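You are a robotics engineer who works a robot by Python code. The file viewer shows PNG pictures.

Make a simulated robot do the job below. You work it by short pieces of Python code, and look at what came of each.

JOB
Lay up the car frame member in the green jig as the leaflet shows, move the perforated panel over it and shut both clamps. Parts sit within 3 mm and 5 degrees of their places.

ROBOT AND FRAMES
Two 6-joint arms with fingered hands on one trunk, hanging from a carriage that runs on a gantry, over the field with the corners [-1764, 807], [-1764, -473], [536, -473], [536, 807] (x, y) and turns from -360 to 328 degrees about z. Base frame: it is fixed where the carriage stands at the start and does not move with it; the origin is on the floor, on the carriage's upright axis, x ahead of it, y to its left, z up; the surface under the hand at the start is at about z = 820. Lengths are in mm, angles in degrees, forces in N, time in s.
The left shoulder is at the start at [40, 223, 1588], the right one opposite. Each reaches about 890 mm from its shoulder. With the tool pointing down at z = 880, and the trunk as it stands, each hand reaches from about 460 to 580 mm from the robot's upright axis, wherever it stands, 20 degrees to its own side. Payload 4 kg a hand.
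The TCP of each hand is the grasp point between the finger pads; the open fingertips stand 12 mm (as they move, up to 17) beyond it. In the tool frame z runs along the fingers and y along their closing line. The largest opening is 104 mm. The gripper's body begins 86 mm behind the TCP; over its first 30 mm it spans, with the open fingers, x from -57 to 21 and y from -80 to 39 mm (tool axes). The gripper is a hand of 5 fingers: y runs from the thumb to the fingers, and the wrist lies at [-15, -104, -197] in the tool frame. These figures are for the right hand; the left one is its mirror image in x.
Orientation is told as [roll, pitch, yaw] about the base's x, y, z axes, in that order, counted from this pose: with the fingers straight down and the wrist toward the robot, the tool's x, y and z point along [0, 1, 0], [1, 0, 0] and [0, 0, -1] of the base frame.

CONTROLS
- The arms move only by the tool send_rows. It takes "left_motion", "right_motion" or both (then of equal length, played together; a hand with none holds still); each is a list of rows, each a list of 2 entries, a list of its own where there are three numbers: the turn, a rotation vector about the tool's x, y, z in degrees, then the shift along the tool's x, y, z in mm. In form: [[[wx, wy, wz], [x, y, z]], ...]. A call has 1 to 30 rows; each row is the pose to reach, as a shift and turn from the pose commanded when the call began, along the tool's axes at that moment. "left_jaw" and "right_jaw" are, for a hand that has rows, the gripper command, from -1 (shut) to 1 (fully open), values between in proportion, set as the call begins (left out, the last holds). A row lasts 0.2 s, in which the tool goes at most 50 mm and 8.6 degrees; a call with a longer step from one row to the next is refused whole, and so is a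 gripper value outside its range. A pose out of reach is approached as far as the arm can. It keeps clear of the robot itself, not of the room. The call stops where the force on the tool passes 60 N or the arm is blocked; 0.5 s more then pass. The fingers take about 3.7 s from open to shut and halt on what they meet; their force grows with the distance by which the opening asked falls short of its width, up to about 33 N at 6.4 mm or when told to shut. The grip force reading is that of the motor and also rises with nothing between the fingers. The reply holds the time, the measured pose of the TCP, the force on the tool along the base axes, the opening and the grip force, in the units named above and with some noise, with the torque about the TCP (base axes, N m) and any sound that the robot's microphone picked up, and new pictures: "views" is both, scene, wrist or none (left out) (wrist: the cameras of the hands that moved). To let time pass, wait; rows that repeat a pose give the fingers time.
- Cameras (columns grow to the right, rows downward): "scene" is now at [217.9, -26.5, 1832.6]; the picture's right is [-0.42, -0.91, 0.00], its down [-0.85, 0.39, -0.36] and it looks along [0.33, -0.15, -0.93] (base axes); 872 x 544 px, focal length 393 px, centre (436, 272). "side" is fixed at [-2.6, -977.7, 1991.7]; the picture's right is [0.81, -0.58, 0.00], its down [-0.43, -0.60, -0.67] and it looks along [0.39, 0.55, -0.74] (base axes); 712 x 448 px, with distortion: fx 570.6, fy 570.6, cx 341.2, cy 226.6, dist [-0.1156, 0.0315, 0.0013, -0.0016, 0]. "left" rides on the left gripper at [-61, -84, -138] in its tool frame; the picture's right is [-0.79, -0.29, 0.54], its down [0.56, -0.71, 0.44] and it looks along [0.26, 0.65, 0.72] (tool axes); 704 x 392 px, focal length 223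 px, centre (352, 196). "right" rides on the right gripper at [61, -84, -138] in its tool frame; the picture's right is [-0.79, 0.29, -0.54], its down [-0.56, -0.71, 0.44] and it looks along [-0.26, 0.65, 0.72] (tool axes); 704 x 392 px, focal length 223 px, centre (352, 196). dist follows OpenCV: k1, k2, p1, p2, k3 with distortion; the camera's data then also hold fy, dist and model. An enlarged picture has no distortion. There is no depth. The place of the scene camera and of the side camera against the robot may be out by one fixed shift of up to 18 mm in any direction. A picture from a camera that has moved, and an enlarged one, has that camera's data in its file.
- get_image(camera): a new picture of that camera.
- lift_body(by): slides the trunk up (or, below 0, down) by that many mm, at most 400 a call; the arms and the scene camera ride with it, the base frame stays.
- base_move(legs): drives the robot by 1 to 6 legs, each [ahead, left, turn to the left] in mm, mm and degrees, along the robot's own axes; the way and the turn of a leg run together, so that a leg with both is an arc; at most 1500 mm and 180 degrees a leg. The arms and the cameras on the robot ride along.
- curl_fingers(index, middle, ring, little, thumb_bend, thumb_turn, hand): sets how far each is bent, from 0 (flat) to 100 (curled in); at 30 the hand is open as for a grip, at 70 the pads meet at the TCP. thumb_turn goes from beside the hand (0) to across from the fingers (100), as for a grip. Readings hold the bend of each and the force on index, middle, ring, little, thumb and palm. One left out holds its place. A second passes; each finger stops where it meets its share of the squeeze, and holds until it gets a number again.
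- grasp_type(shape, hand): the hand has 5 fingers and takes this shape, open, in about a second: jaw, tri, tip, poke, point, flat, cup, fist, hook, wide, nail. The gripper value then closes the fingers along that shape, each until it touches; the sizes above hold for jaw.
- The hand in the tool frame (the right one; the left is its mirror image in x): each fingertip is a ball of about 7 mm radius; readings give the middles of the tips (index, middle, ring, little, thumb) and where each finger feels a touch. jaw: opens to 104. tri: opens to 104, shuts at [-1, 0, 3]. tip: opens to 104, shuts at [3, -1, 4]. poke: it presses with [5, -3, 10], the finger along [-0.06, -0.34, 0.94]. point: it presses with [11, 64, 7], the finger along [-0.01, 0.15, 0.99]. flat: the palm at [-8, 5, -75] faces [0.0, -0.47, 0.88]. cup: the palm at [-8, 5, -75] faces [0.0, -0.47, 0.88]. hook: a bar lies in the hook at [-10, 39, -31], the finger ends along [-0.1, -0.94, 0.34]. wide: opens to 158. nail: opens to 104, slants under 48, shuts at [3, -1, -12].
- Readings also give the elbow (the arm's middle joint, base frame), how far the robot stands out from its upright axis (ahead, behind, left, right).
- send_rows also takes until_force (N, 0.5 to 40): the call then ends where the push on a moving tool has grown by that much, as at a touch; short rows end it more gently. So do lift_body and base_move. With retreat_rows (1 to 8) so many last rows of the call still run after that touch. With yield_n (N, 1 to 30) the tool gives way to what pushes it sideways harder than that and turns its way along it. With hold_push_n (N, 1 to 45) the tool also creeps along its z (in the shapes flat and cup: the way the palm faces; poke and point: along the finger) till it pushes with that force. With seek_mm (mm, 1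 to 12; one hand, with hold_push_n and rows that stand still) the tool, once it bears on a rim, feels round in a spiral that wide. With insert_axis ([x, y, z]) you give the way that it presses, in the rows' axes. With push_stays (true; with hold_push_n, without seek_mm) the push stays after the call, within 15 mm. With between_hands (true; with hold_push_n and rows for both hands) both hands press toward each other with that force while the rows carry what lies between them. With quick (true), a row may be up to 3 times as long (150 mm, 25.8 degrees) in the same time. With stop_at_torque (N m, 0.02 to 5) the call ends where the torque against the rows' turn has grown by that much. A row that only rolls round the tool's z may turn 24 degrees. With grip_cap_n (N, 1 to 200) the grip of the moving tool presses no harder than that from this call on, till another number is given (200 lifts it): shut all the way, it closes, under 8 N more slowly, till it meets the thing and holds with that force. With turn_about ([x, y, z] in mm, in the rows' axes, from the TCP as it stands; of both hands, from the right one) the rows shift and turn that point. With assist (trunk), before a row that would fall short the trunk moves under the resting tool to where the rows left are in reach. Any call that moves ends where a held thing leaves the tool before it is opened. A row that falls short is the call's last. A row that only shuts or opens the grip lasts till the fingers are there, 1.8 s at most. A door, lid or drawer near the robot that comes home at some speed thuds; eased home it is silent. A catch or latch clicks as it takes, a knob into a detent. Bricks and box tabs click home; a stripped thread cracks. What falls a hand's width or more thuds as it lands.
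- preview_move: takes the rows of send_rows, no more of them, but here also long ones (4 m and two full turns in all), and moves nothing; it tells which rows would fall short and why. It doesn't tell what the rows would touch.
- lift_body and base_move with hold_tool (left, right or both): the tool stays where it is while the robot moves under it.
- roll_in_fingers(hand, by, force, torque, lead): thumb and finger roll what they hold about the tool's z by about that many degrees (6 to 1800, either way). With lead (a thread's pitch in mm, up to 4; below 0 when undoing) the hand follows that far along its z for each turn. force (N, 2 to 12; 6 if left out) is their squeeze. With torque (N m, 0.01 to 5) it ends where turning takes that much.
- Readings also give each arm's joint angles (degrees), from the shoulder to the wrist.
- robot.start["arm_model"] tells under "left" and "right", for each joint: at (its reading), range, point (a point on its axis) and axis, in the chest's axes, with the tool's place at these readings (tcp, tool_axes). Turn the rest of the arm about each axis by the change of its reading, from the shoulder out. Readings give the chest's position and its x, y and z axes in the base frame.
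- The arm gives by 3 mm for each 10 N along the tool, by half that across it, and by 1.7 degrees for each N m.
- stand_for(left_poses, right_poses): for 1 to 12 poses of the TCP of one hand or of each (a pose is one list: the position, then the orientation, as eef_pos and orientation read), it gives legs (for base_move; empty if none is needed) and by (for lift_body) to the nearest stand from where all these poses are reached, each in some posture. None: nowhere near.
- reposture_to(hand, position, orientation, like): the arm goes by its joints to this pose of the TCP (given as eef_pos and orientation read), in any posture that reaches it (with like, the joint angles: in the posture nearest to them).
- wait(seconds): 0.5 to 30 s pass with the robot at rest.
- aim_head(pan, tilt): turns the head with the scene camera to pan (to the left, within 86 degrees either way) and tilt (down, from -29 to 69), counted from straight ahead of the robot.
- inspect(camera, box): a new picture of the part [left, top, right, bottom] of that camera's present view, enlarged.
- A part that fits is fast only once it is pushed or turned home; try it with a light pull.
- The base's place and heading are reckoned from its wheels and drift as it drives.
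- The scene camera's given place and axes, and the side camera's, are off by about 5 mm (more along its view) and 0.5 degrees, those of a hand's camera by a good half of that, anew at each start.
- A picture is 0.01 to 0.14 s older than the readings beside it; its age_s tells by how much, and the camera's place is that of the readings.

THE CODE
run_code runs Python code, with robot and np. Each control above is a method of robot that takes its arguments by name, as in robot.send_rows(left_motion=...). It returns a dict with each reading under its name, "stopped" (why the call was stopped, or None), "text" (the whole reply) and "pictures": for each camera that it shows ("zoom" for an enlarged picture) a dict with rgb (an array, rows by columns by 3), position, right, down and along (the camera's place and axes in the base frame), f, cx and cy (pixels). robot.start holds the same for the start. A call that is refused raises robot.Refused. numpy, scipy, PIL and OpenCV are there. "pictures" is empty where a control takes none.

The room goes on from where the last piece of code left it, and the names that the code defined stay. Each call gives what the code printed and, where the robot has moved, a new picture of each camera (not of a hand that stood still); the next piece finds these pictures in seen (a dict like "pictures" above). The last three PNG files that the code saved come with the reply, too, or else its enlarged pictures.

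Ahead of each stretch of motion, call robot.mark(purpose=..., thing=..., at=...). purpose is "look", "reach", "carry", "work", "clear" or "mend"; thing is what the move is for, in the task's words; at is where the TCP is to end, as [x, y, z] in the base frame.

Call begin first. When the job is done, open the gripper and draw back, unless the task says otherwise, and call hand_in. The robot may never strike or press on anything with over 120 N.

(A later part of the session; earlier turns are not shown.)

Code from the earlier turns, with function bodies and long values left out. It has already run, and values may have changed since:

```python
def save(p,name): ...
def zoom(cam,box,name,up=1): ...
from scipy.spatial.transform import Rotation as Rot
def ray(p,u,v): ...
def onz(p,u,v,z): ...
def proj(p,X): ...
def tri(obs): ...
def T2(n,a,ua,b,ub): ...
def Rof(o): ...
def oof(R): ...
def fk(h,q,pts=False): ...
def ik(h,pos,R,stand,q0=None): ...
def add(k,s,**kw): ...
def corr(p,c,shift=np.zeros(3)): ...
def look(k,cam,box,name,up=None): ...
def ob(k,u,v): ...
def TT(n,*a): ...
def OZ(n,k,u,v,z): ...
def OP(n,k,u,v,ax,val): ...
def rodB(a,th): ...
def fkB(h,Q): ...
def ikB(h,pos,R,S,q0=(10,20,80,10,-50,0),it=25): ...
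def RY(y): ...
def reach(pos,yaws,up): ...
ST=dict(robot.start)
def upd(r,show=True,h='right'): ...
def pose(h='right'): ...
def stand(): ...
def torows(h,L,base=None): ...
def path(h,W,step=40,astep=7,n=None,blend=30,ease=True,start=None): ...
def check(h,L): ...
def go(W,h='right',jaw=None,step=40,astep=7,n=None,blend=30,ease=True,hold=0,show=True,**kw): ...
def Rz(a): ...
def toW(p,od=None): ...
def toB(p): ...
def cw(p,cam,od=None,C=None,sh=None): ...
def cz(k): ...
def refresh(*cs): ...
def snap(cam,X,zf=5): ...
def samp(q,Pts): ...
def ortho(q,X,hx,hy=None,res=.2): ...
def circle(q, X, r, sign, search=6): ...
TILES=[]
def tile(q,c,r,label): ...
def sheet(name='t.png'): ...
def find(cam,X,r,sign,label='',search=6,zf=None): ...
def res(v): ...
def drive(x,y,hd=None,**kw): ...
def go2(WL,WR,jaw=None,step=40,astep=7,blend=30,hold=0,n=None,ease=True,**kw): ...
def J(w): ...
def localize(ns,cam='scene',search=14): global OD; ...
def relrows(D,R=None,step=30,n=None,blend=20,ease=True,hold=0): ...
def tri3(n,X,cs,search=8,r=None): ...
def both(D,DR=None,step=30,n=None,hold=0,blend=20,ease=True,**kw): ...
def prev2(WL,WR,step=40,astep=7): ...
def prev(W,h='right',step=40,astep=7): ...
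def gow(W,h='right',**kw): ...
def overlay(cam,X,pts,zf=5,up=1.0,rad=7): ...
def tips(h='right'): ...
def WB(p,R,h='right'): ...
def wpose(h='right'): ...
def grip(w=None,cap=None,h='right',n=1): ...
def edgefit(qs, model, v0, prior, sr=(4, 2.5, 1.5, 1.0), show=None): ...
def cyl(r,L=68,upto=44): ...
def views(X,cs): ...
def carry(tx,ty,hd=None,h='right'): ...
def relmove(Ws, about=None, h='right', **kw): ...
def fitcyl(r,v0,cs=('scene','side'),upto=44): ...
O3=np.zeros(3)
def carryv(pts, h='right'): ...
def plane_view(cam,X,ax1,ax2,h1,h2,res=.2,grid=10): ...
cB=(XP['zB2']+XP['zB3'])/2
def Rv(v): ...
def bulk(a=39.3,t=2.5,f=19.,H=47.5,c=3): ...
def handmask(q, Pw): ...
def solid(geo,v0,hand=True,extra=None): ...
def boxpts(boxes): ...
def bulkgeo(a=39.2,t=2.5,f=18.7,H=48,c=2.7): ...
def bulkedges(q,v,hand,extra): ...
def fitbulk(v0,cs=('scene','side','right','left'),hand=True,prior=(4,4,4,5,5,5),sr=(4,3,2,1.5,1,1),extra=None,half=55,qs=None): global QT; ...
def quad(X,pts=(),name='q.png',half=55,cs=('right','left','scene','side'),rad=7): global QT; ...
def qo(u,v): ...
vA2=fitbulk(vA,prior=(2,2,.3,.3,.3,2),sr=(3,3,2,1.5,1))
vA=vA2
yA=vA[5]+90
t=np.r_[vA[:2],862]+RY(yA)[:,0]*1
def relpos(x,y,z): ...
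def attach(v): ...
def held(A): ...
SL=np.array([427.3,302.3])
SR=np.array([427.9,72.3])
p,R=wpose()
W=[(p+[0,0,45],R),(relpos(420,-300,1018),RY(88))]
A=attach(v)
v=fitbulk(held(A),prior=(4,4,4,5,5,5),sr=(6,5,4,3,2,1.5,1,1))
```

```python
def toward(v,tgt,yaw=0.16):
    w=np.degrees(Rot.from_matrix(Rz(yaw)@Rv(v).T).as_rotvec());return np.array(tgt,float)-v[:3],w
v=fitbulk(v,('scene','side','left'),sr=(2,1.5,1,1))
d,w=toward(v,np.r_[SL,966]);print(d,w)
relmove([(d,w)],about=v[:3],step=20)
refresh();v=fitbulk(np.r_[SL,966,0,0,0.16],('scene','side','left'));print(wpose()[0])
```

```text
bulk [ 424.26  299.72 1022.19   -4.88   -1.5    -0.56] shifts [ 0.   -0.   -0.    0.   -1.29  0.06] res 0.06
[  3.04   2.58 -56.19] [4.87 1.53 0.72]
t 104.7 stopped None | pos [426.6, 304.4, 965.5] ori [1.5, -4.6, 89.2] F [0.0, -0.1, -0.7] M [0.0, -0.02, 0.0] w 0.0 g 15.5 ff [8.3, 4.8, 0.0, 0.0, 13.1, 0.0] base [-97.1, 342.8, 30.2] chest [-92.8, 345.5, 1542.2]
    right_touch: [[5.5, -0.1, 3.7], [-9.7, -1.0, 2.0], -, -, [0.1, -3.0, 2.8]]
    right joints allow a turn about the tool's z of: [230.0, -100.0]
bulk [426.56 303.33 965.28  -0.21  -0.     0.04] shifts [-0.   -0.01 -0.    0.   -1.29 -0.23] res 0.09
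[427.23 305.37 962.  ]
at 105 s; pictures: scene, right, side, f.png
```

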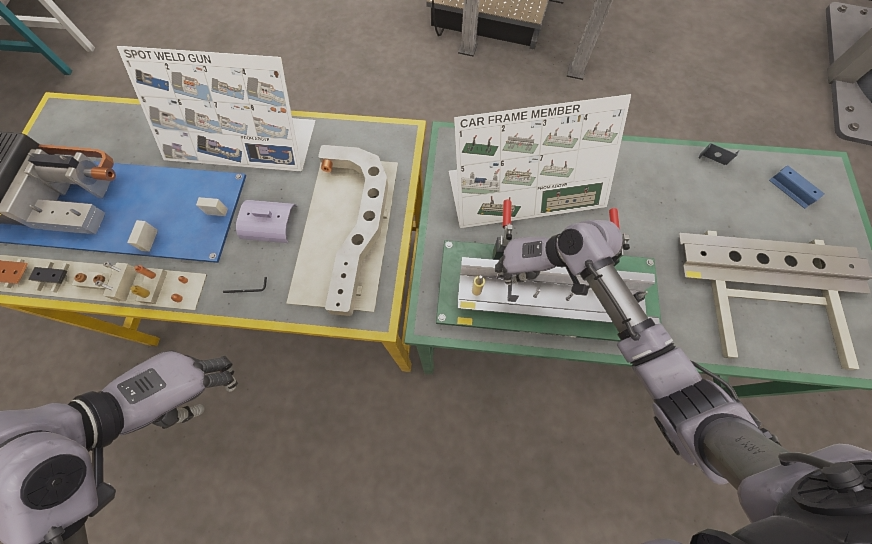

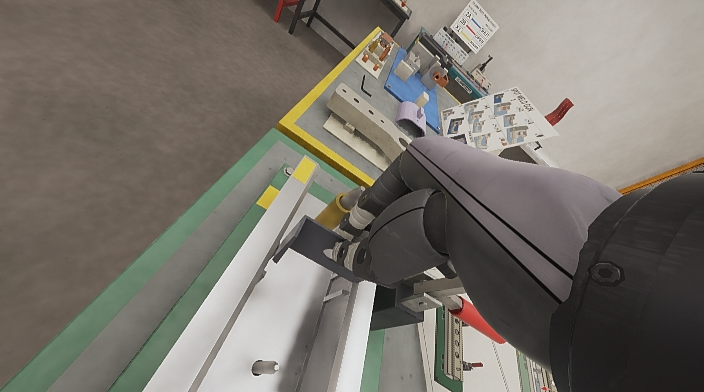

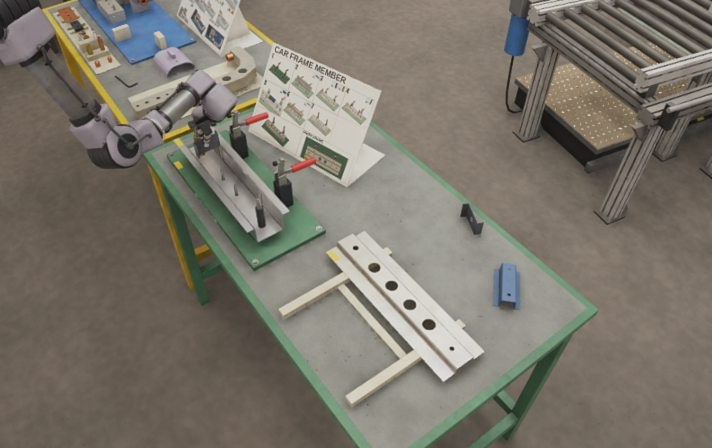

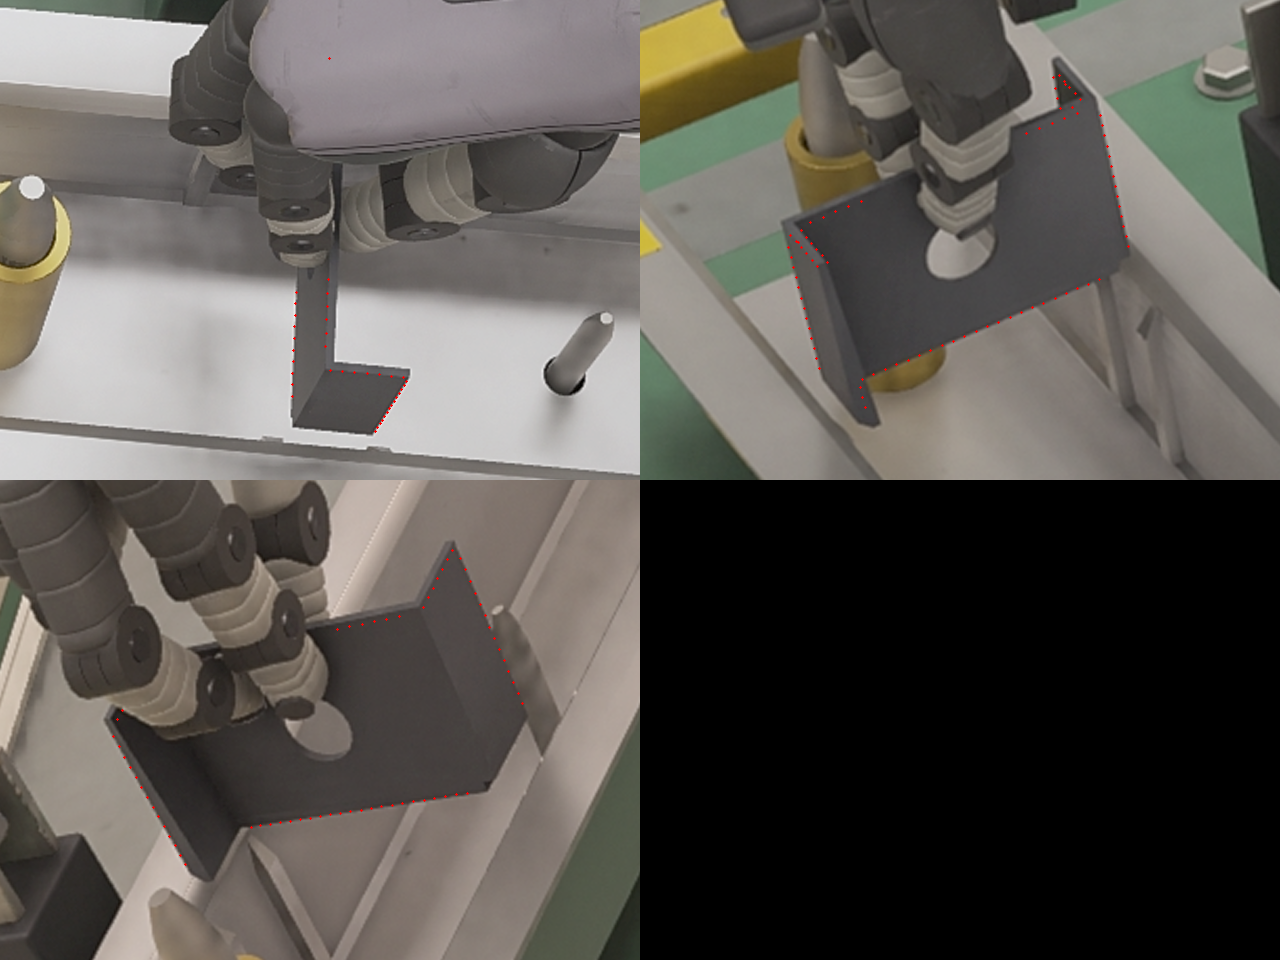

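```python
def onx(o,x):
    a,d=ray(*o);return a+d*(x-a[0])/d[0]
r1,r2=onx(qo(272,437),390.3),onx(qo(379,447),390.3);print(r1,r2,(r1[1]+r2[1])/2+8.2)
ty=np.clip(((r1[1]+r2[1])/2+8.2+SL[1])/2,SL[1]-1,SL[1]+1)
d=np.array([SL[0]-v[0],ty-v[1],0]);print(d)
relmove([(d+[0,0,-5],O3),(d+[0,0,905.5-v[2]],O3)],step=4,blend=1,until_force=5)
refresh();v=fitbulk(np.r_[SL,wpose()[0][2]+3.5,0,0,0.16],('scene','side','left','right'),prior=(1,1,2,1,1,1),sr=(2,1.5,1));print(wpose()[0])
```

```text
[390.3  306.25 900.96] [390.3  280.53 901.17] 301.58948809813836
[ 0.74 -1.38  0.  ]
t 108.3 stopped None | pos [426.9, 302.5, 907.6] ori [1.4, -4.6, 89.1] F [-0.7, -0.7, 0.8] M [0.02, 0.01, -0.01] w 0.0 g 14.8 ff [8.5, 5.0, 0.0, 0.0, 13.9, 0.1] base [-97.1, 342.8, 30.2] chest [-92.8, 345.4, 1542.3]
    right_touch: [[6.2, -1.1, 4.0], [-9.6, 0.4, 1.4], -, -, [-0.3, -3.1, 3.4]]
    right joints allow a turn about the tool's z of: [230.0, -70.0]
bulk [427.07 302.38 907.69  -1.19   2.1    1.26] shifts [-0.   -0.   -0.    0.   -1.04 -1.    0.77 -0.55] res 0.08
[427.53 303.47 904.1 ]
at 108 s; pictures: scene, right, side, f.png
```

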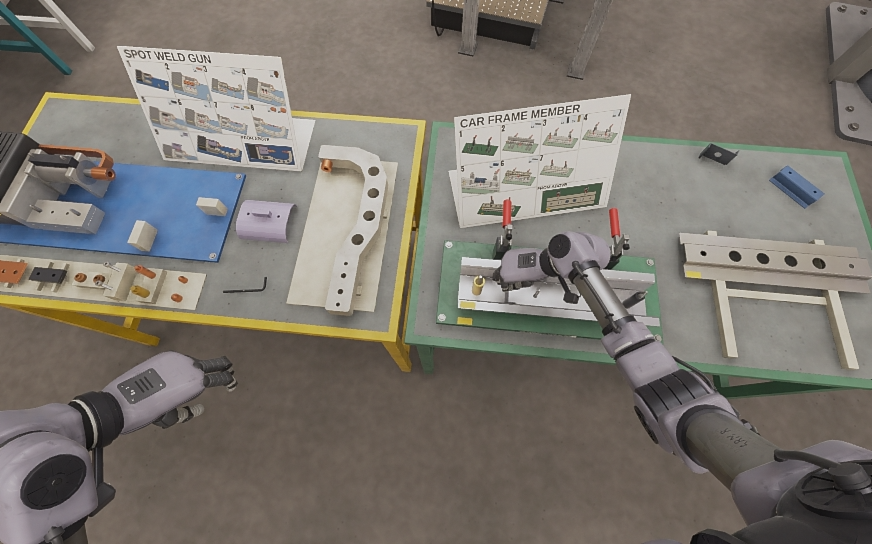

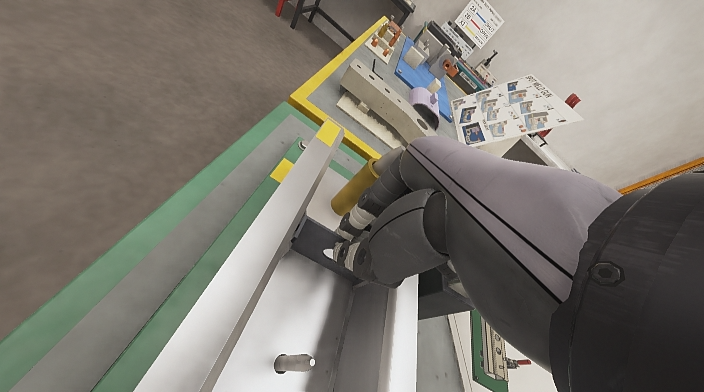

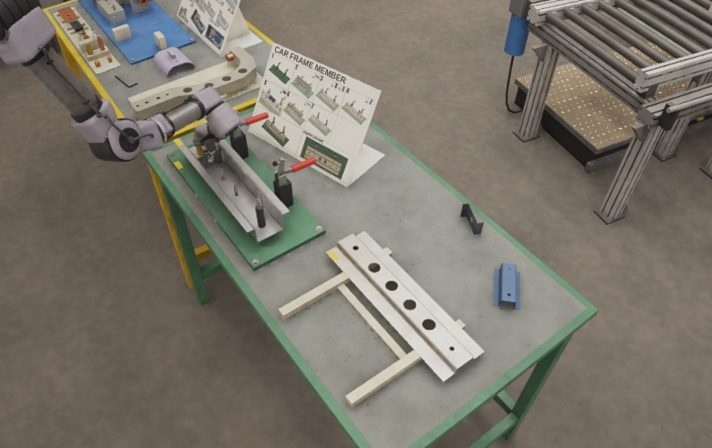

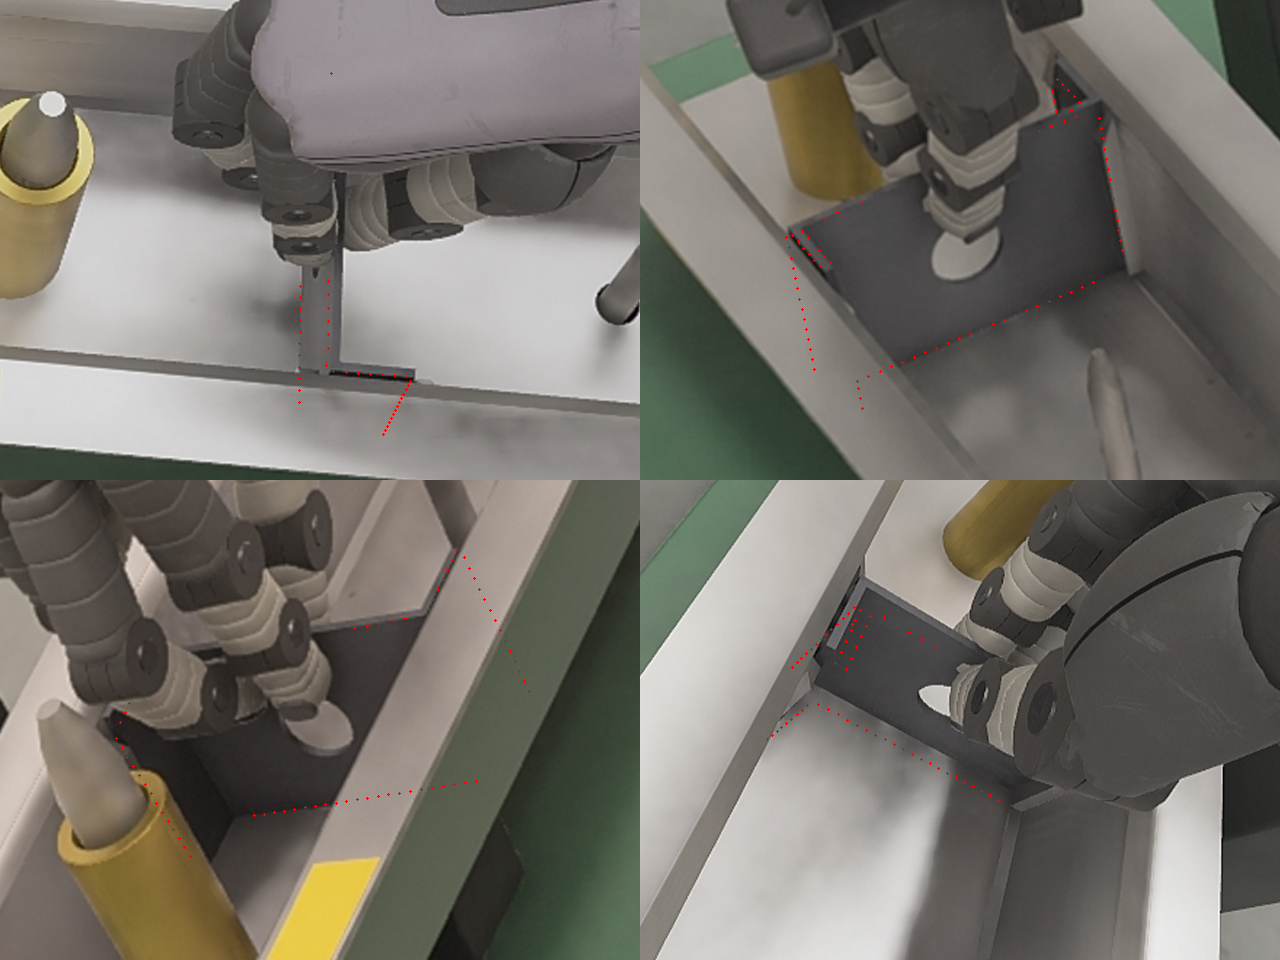

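```python
robot.mark(purpose='clear',thing='first bulkhead',at=[440,270,1045])
grip(18)
p,R=wpose();W=[(p+[0,-1,40],R),(relpos(420,-345,1040),RY(30))]
if prev(W,astep=8):
    gow(W,step=35,astep=8,blend=15)
    refresh();quad(np.r_[SL,890],name='a.png',half=60)
    robot.mark(purpose='reach',thing='second bulkhead',at=[920,-303,865])
    carryv([(cB[0]-15,cB[1]+25,30)])
    localize('boltFR boltNR boltFL pinL pinR pinM1 pinM2 p1 p2 p3 p4 p6 b1 b2');TILES.clear()
    vB=fitbulk(np.r_[cB,0,0,64.3],('scene','side','left'),False,(3,3,.2,.3,.3,3));print(wpose()[0])
```

```text
t 109.9 stopped None | pos [426.2, 302.4, 906.2] ori [1.4, -4.6, 89.1] F [0.1, -0.3, -0.3] M [-0.02, 0.0, 0.03] w 19.1 g 0.1 ff [0.1, 0.0, 0.0, 0.1, 0.1, 0.0] base [-97.1, 342.8, 30.2] chest [-92.8, 345.5, 1542.2]
    right joints allow a turn about the tool's z of: [230.0, -70.0]
[[6.4, 15.6, 3.8], [-10.1, 16.2, 4.4], [-26.2, -6.8, -55.6], [-42.4, -9.1, -63.3], [0.4, -16.8, 3.0]] [426.83 303.37 902.7 ]
every row is in reach
t 112.5 stopped None | pos [439.0, 255.9, 1043.7] ori [0.0, -0.2, 30.2] F [-0.3, 0.8, -0.6] M [-0.02, -0.01, 0.03] w 19.1 g 0.0 ff [0.1, 0.0, 0.0, 0.0, 0.0, 0.0] base [-97.1, 342.8, 30.2] chest [-92.8, 345.5, 1542.2]
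    right joints allow a turn about the tool's z of: [120.0, -110.0]
legs [[137.3, -696.5, -0.2]] -> [ 371.04 -190.94   30.01]
t 116.5 stopped None | pos [909.9, -279.7, 1043.1] ori [0.0, -0.1, 30.4] F [0.6, 0.0, -0.1] M [0.0, 0.0, -0.02] w 19.1 g 0.0 ff [0.0, 0.0, 0.0, 0.0, 0.0, 0.1] base [377.7, -189.5, 30.2] chest [378.6, -190.6, 1543.4]
OD [ 0.07  2.52 -0.  ] {'boltFR': [0.0, 0.0], 'boltNR': [-0.1, 0.1], 'pinL': [0.0, -0.1], 'pinR': [-0.1, 0.0], 'p1': [0.1, 0.1], 'p2': [0.0, 0.0], 'p3': [0.0, -0.1], 'p4': [-0.1, -0.1]}
bulk [ 921.39 -302.94  866.75    0.27    0.68   64.26] shifts [ 0.01 -0.01 -0.01  0.   -2.31  1.88] res 0.14
[ 912.13 -277.52 1039.6 ]
at 117 s; pictures: scene, right, left, side, a.png, f.png
```

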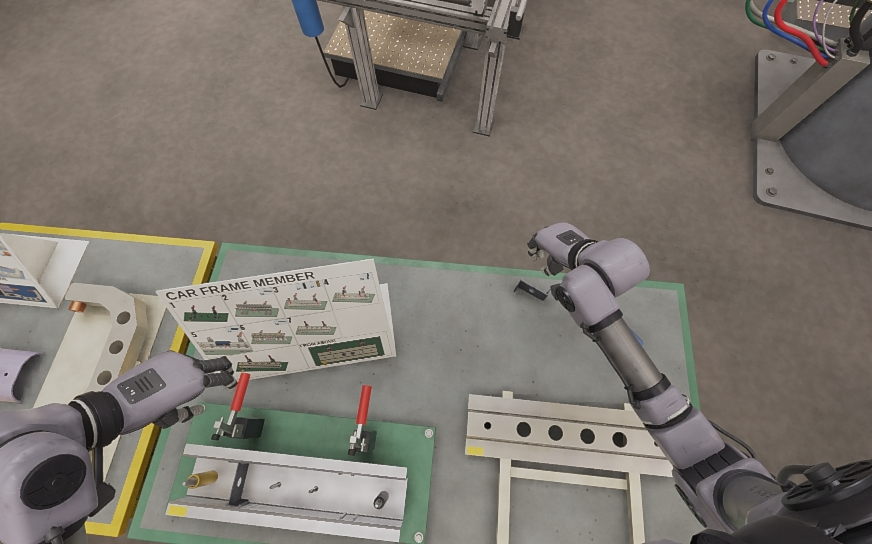

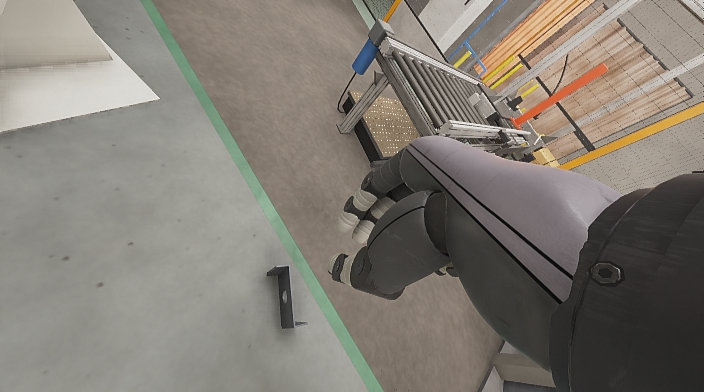

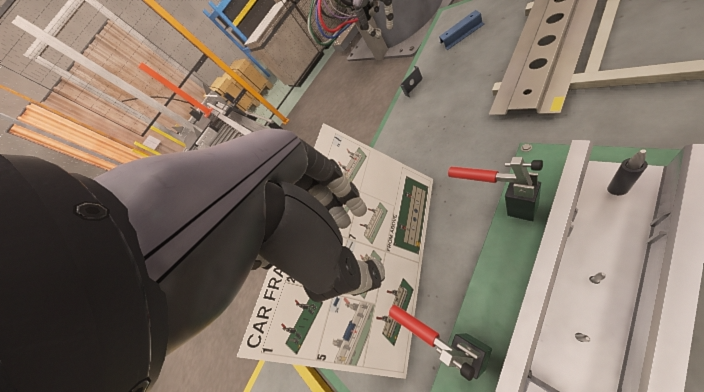

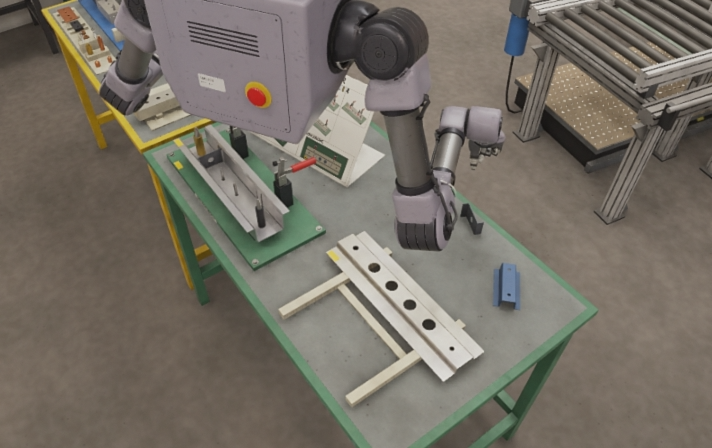

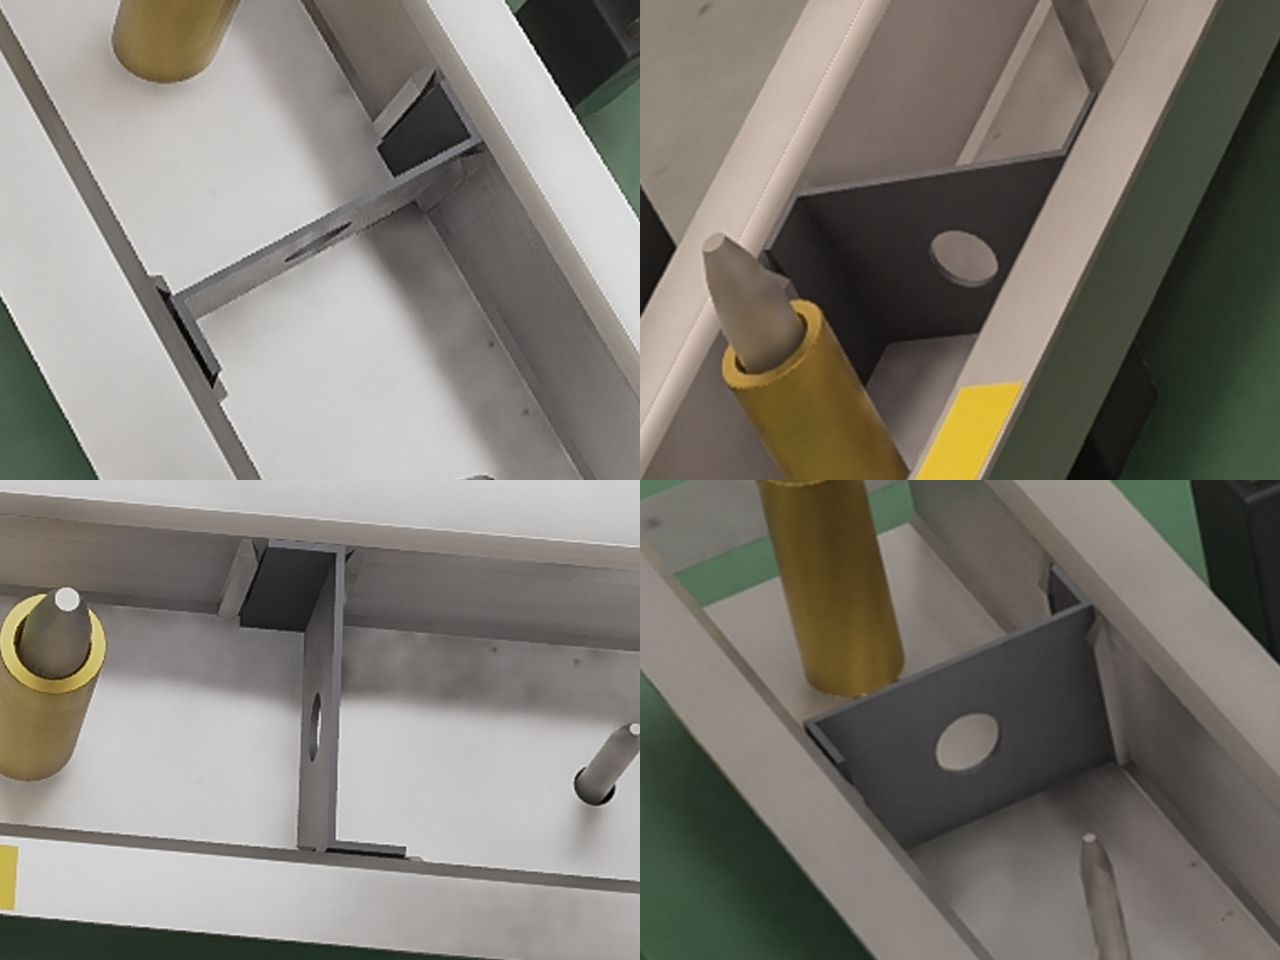

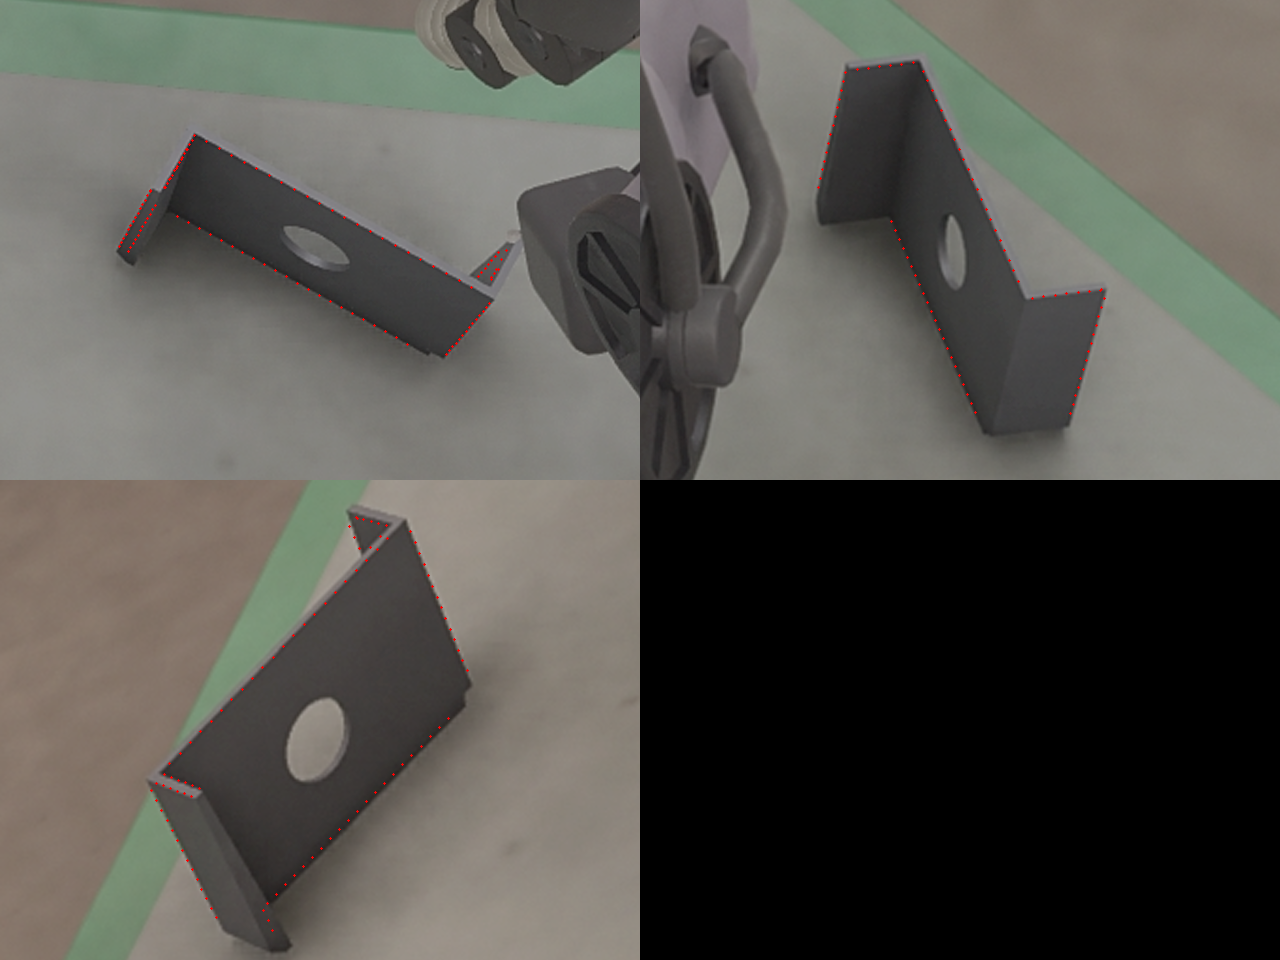

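```python
vB[5]-=180;yB=vB[5]+90-1.5;t=np.r_[vB[:2],882]+RY(yB)[:,0]*1.3+RY(yB)[:,1]*1.0
W=[(t+[0,0,25],RY(yB)),(t,RY(yB))]
if prev(W,astep=8):
    gow(W,step=30,astep=8,blend=15,jaw=J(23))
    refresh();print(wpose()[0]-t,ST['right_fingertips']);quad(vB[:3],tips()[[0,1,4]],half=50)
    v=fitbulk(vB,('scene','side','left'),True,(3,3,.2,.3,.3,3))
```

```text
every row is in reach
t 119.0 stopped None | pos [921.2, -305.1, 885.9] ori [-0.1, 0.2, -27.0] F [0.2, 0.6, -0.2] M [0.01, 0.0, 0.01] w 23.9 g 0.1 ff [0.0, 0.1, 0.1, 0.0, 0.0, 0.0] base [377.9, -189.7, 30.2] chest [379.0, -191.0, 1543.4]
    right joints allow a turn about the tool's z of: [100.0, -160.0]
[ 0.55 -0.68  0.4 ] [[7.0, 18.9, 3.6], [-9.8, 18.5, 4.0], [-25.6, -7.5, -55.6], [-42.3, -10.0, -62.1], [0.2, -20.3, 3.3]]
bulk [ 921.72 -302.89  866.61    0.45    0.85 -115.59] shifts [-0.   -0.   -0.    0.01 -1.77  2.07] res 0.09
at 119 s; pictures: scene, right, side, q.png, f.png
```

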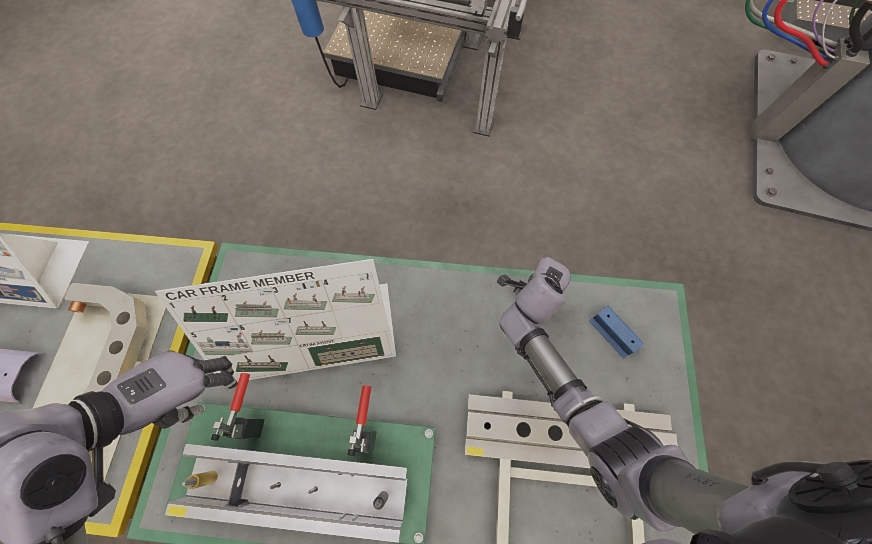

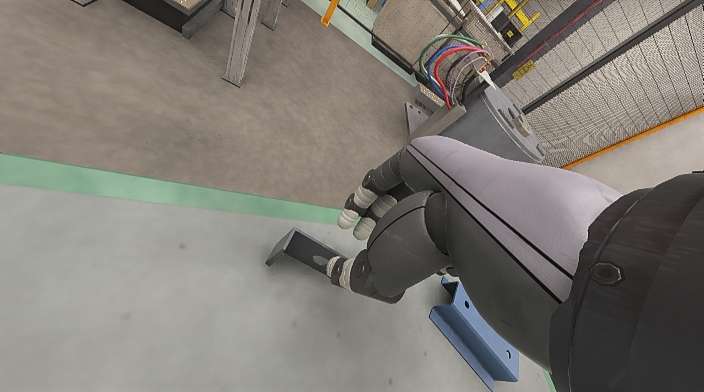

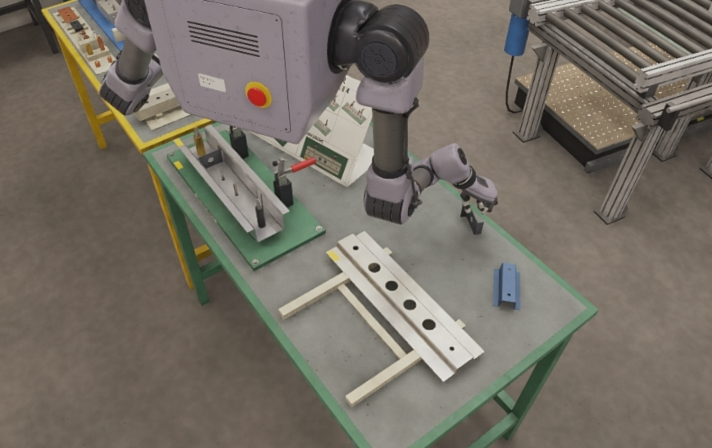

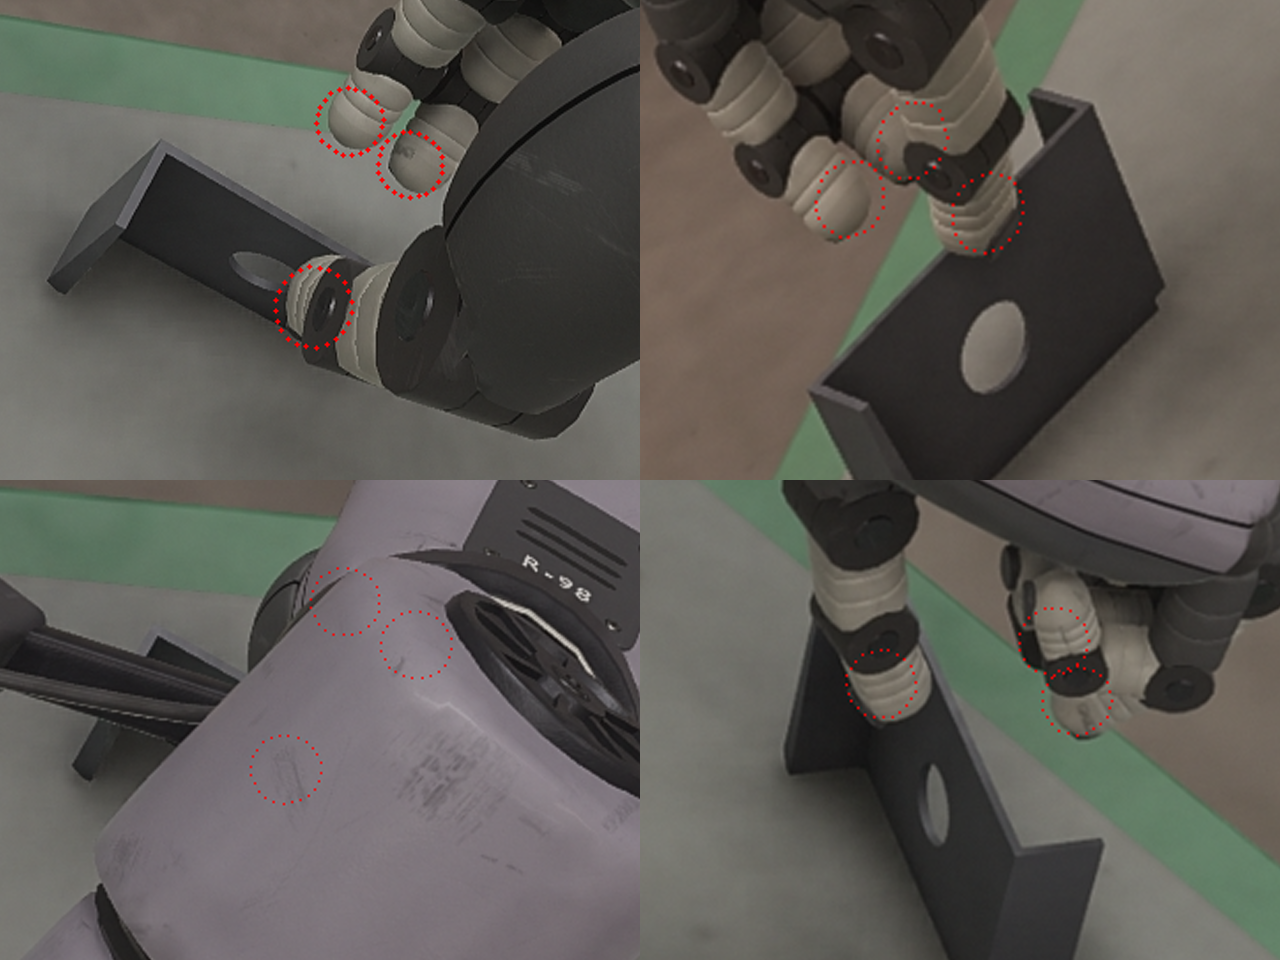

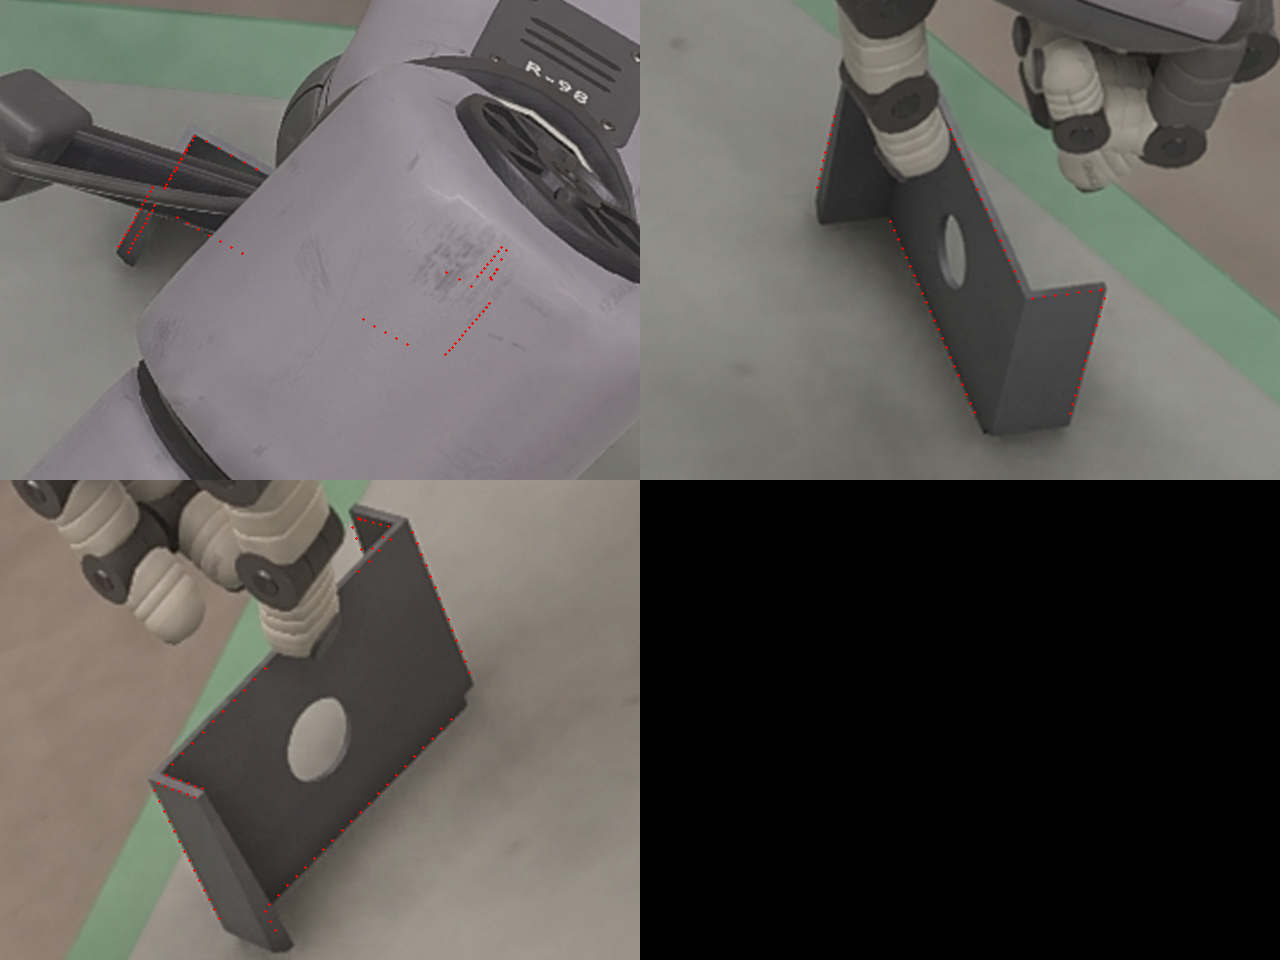

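```python
relmove([((-.9,.5,-20.3),O3)],step=12)
grip(cap=15)
refresh();v=fitbulk(vB,('side','left'),True,(3,3,1,5,5,5));A=attach(v)
robot.mark(purpose='carry',thing='second bulkhead',at=[428,72,905])
p,R=wpose();W=[(p+[0,0,30],R),(relpos(420,-300,1018),Rot.from_euler('x',2,degrees=True).as_matrix()@RY(88.5))]
if 'right_touch' in ST and ST['right_grasp_force']>10 and prev(W,astep=8):
    gow(W,step=35,astep=8,blend=20);refresh();quad(wpose()[0]-[0,0,20]);print(wpose()[0],ST['right_fingertips'])
```

```text
t 120.1 stopped None | pos [920.9, -304.6, 865.1] ori [-0.2, 0.1, -27.0] F [0.0, 0.1, 0.3] M [-0.02, 0.05, 0.05] w 23.9 g 0.0 ff [0.1, 0.1, 0.1, 0.0, 0.0, 0.0] base [378.0, -189.7, 30.2] chest [378.9, -190.9, 1543.4]
    right joints allow a turn about the tool's z of: [80.0, -140.0]
t 122.2 stopped None | pos [920.8, -304.6, 865.1] ori [-0.2, 0.1, -27.0] F [-0.4, -0.5, -0.8] M [0.0, 0.01, 0.01] w 0.0 g 14.8 ff [6.8, 6.7, 0.1, 0.0, 13.3, 0.0] base [378.0, -189.7, 30.2] chest [378.9, -190.9, 1543.4]
    right_touch: [[6.7, 0.7, 3.2], [-9.3, -1.9, 3.6], -, -, [0.4, -2.5, 3.0]]
    right joints allow a turn about the tool's z of: [80.0, -140.0]
[[5.8, 5.9, 2.6], [-9.7, 3.5, 4.7], [-26.2, -6.0, -61.2], [-40.9, -9.3, -67.1], [0.2, -6.5, 1.6]] [ 923.03 -302.42  861.6 ]
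bulk [ 924.39 -302.44  868.31    6.14    5.28 -117.55] shifts [ 0.   -0.    1.82 -0.82] res 0.10
every row is in reach
t 126.1 stopped None | pos [888.7, -238.3, 1022.1] ori [-0.4, -2.2, 88.5] F [-0.5, 1.0, -0.3] M [-0.01, 0.01, 0.04] w 0.0 g 15.1 ff [7.4, 6.2, 0.0, 0.0, 13.6, 0.0] base [377.9, -189.7, 30.2] chest [378.8, -190.9, 1543.4]
    right_touch: [[6.8, 0.6, 3.4], [-8.6, -1.9, 3.1], -, -, [-1.2, -1.6, 2.3]]
    right joints allow a turn about the tool's z of: [190.0, -60.0]
[ 890.94 -236.12 1018.6 ] [[5.3, 5.4, 3.0], [-9.7, 3.5, 4.7], [-26.9, -4.0, -66.4], [-42.3, -7.4, -71.3], [0.2, -6.5, 1.6]]
at 126 s; pictures: scene, right, side, f.png, q.png
```

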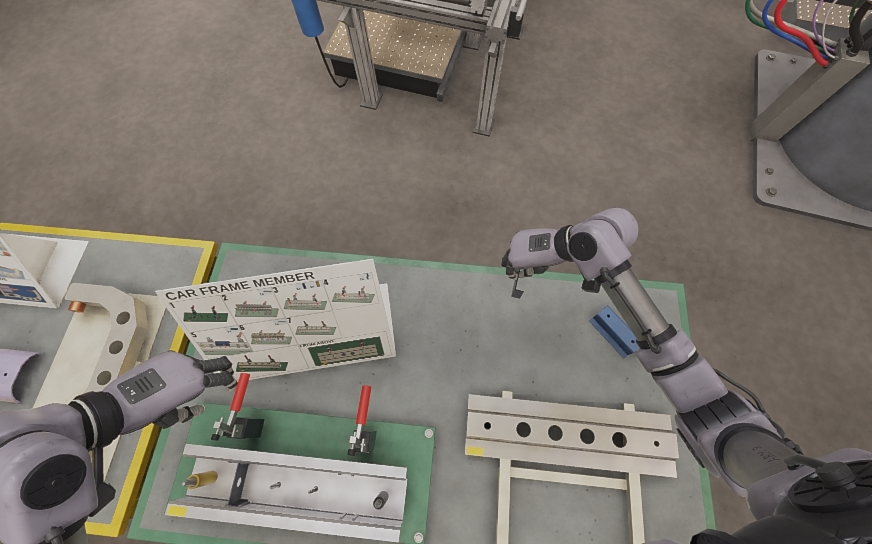

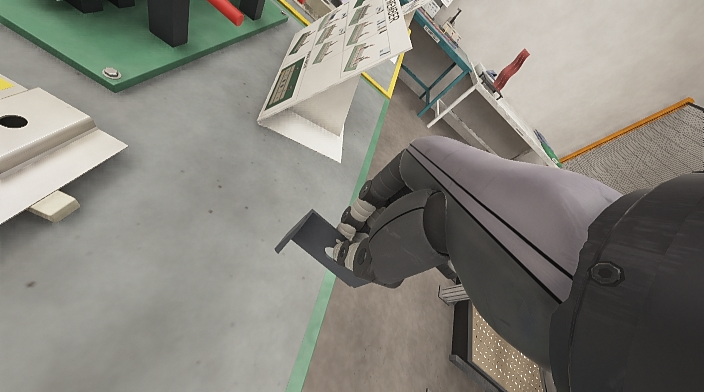

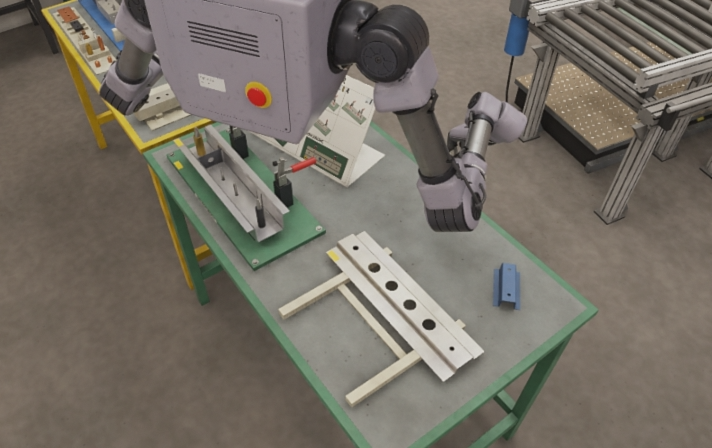

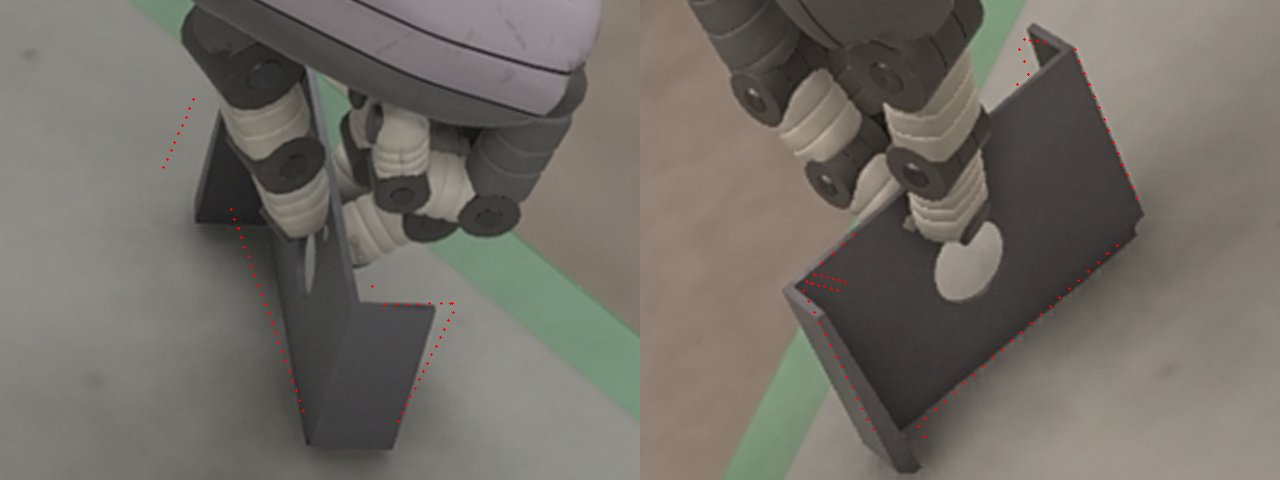

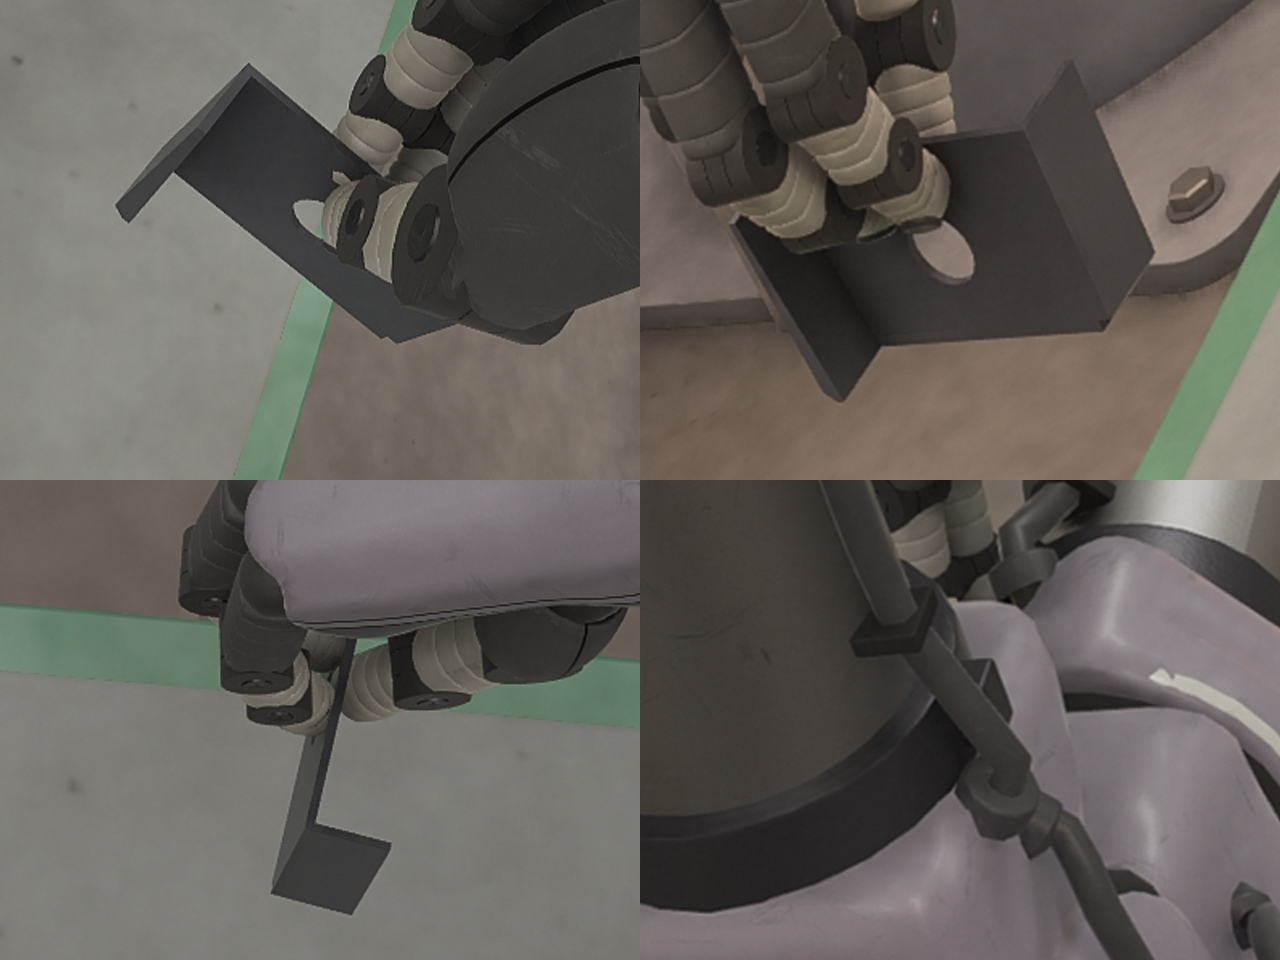

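```python
p=wpose()[0];v=fitbulk(np.r_[p+[1,-2,4],0,0,-10],('scene','left'),prior=(3,3,1,5,5,5));A=attach(v)
carryv([(445,-55,None),(SR[0]-1,SR[1]+3,30)])
localize('boltFR boltNR boltNL boltFL pinL pinR pinM1 pinM2 p1 p2 p3 p4 p6');TILES.clear()
v=fitbulk(held(A),('scene','side','left'),prior=(4,4,4,5,5,5),sr=(6,5,4,3,2,1.5,1,1));print(wpose()[0])
```

```text
bulk [ 895.81 -240.44 1021.71    1.76    1.96  -12.28] shifts [ 0.    0.   -1.54  1.88] res 0.12
legs [[-292.6, 379.5, 0.0], [50.7, 123.2, -0.2]] -> [-83.79 123.12  30.  ]
t 130.1 stopped None | pos [424.8, 69.1, 1022.7] ori [-0.2, -2.1, 88.1] F [0.2, 0.2, -2.1] M [-0.01, 0.02, -0.01] w 0.0 g 14.5 ff [7.4, 6.2, 0.0, 0.0, 13.6, 0.0] base [-89.6, 116.6, 30.1] chest [-86.6, 117.2, 1542.8]
    right_touch: [[6.8, 1.1, 2.8], [-9.3, -1.9, 3.4], -, -, [-1.0, -1.6, 2.3]]
OD [-0.82  1.32 -0.01] {'boltNR': [-0.0, 0.1], 'boltNL': [-0.1, 0.1], 'boltFL': [0.4, 0.2], 'pinL': [-0.1, 0.1], 'pinR': [-0.1, 0.0], 'pinM1': [-0.1, 0.1], 'pinM2': [-0.1, 0.1], 'p2': [0.1, -0.1], 'p3': [0.1, -0.1], 'p4': [0.0, -0.2], 'p6': [0.1, -0.4]}
bulk [ 427.51   67.82 1023.03   -1.21    0.56  -10.16] shifts [ 0.   -0.   -0.    0.   -2.44  1.1 ] res 0.07
[ 426.16   70.13 1019.2 ]
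at 130 s; pictures: scene, right, left, side, f.png
```

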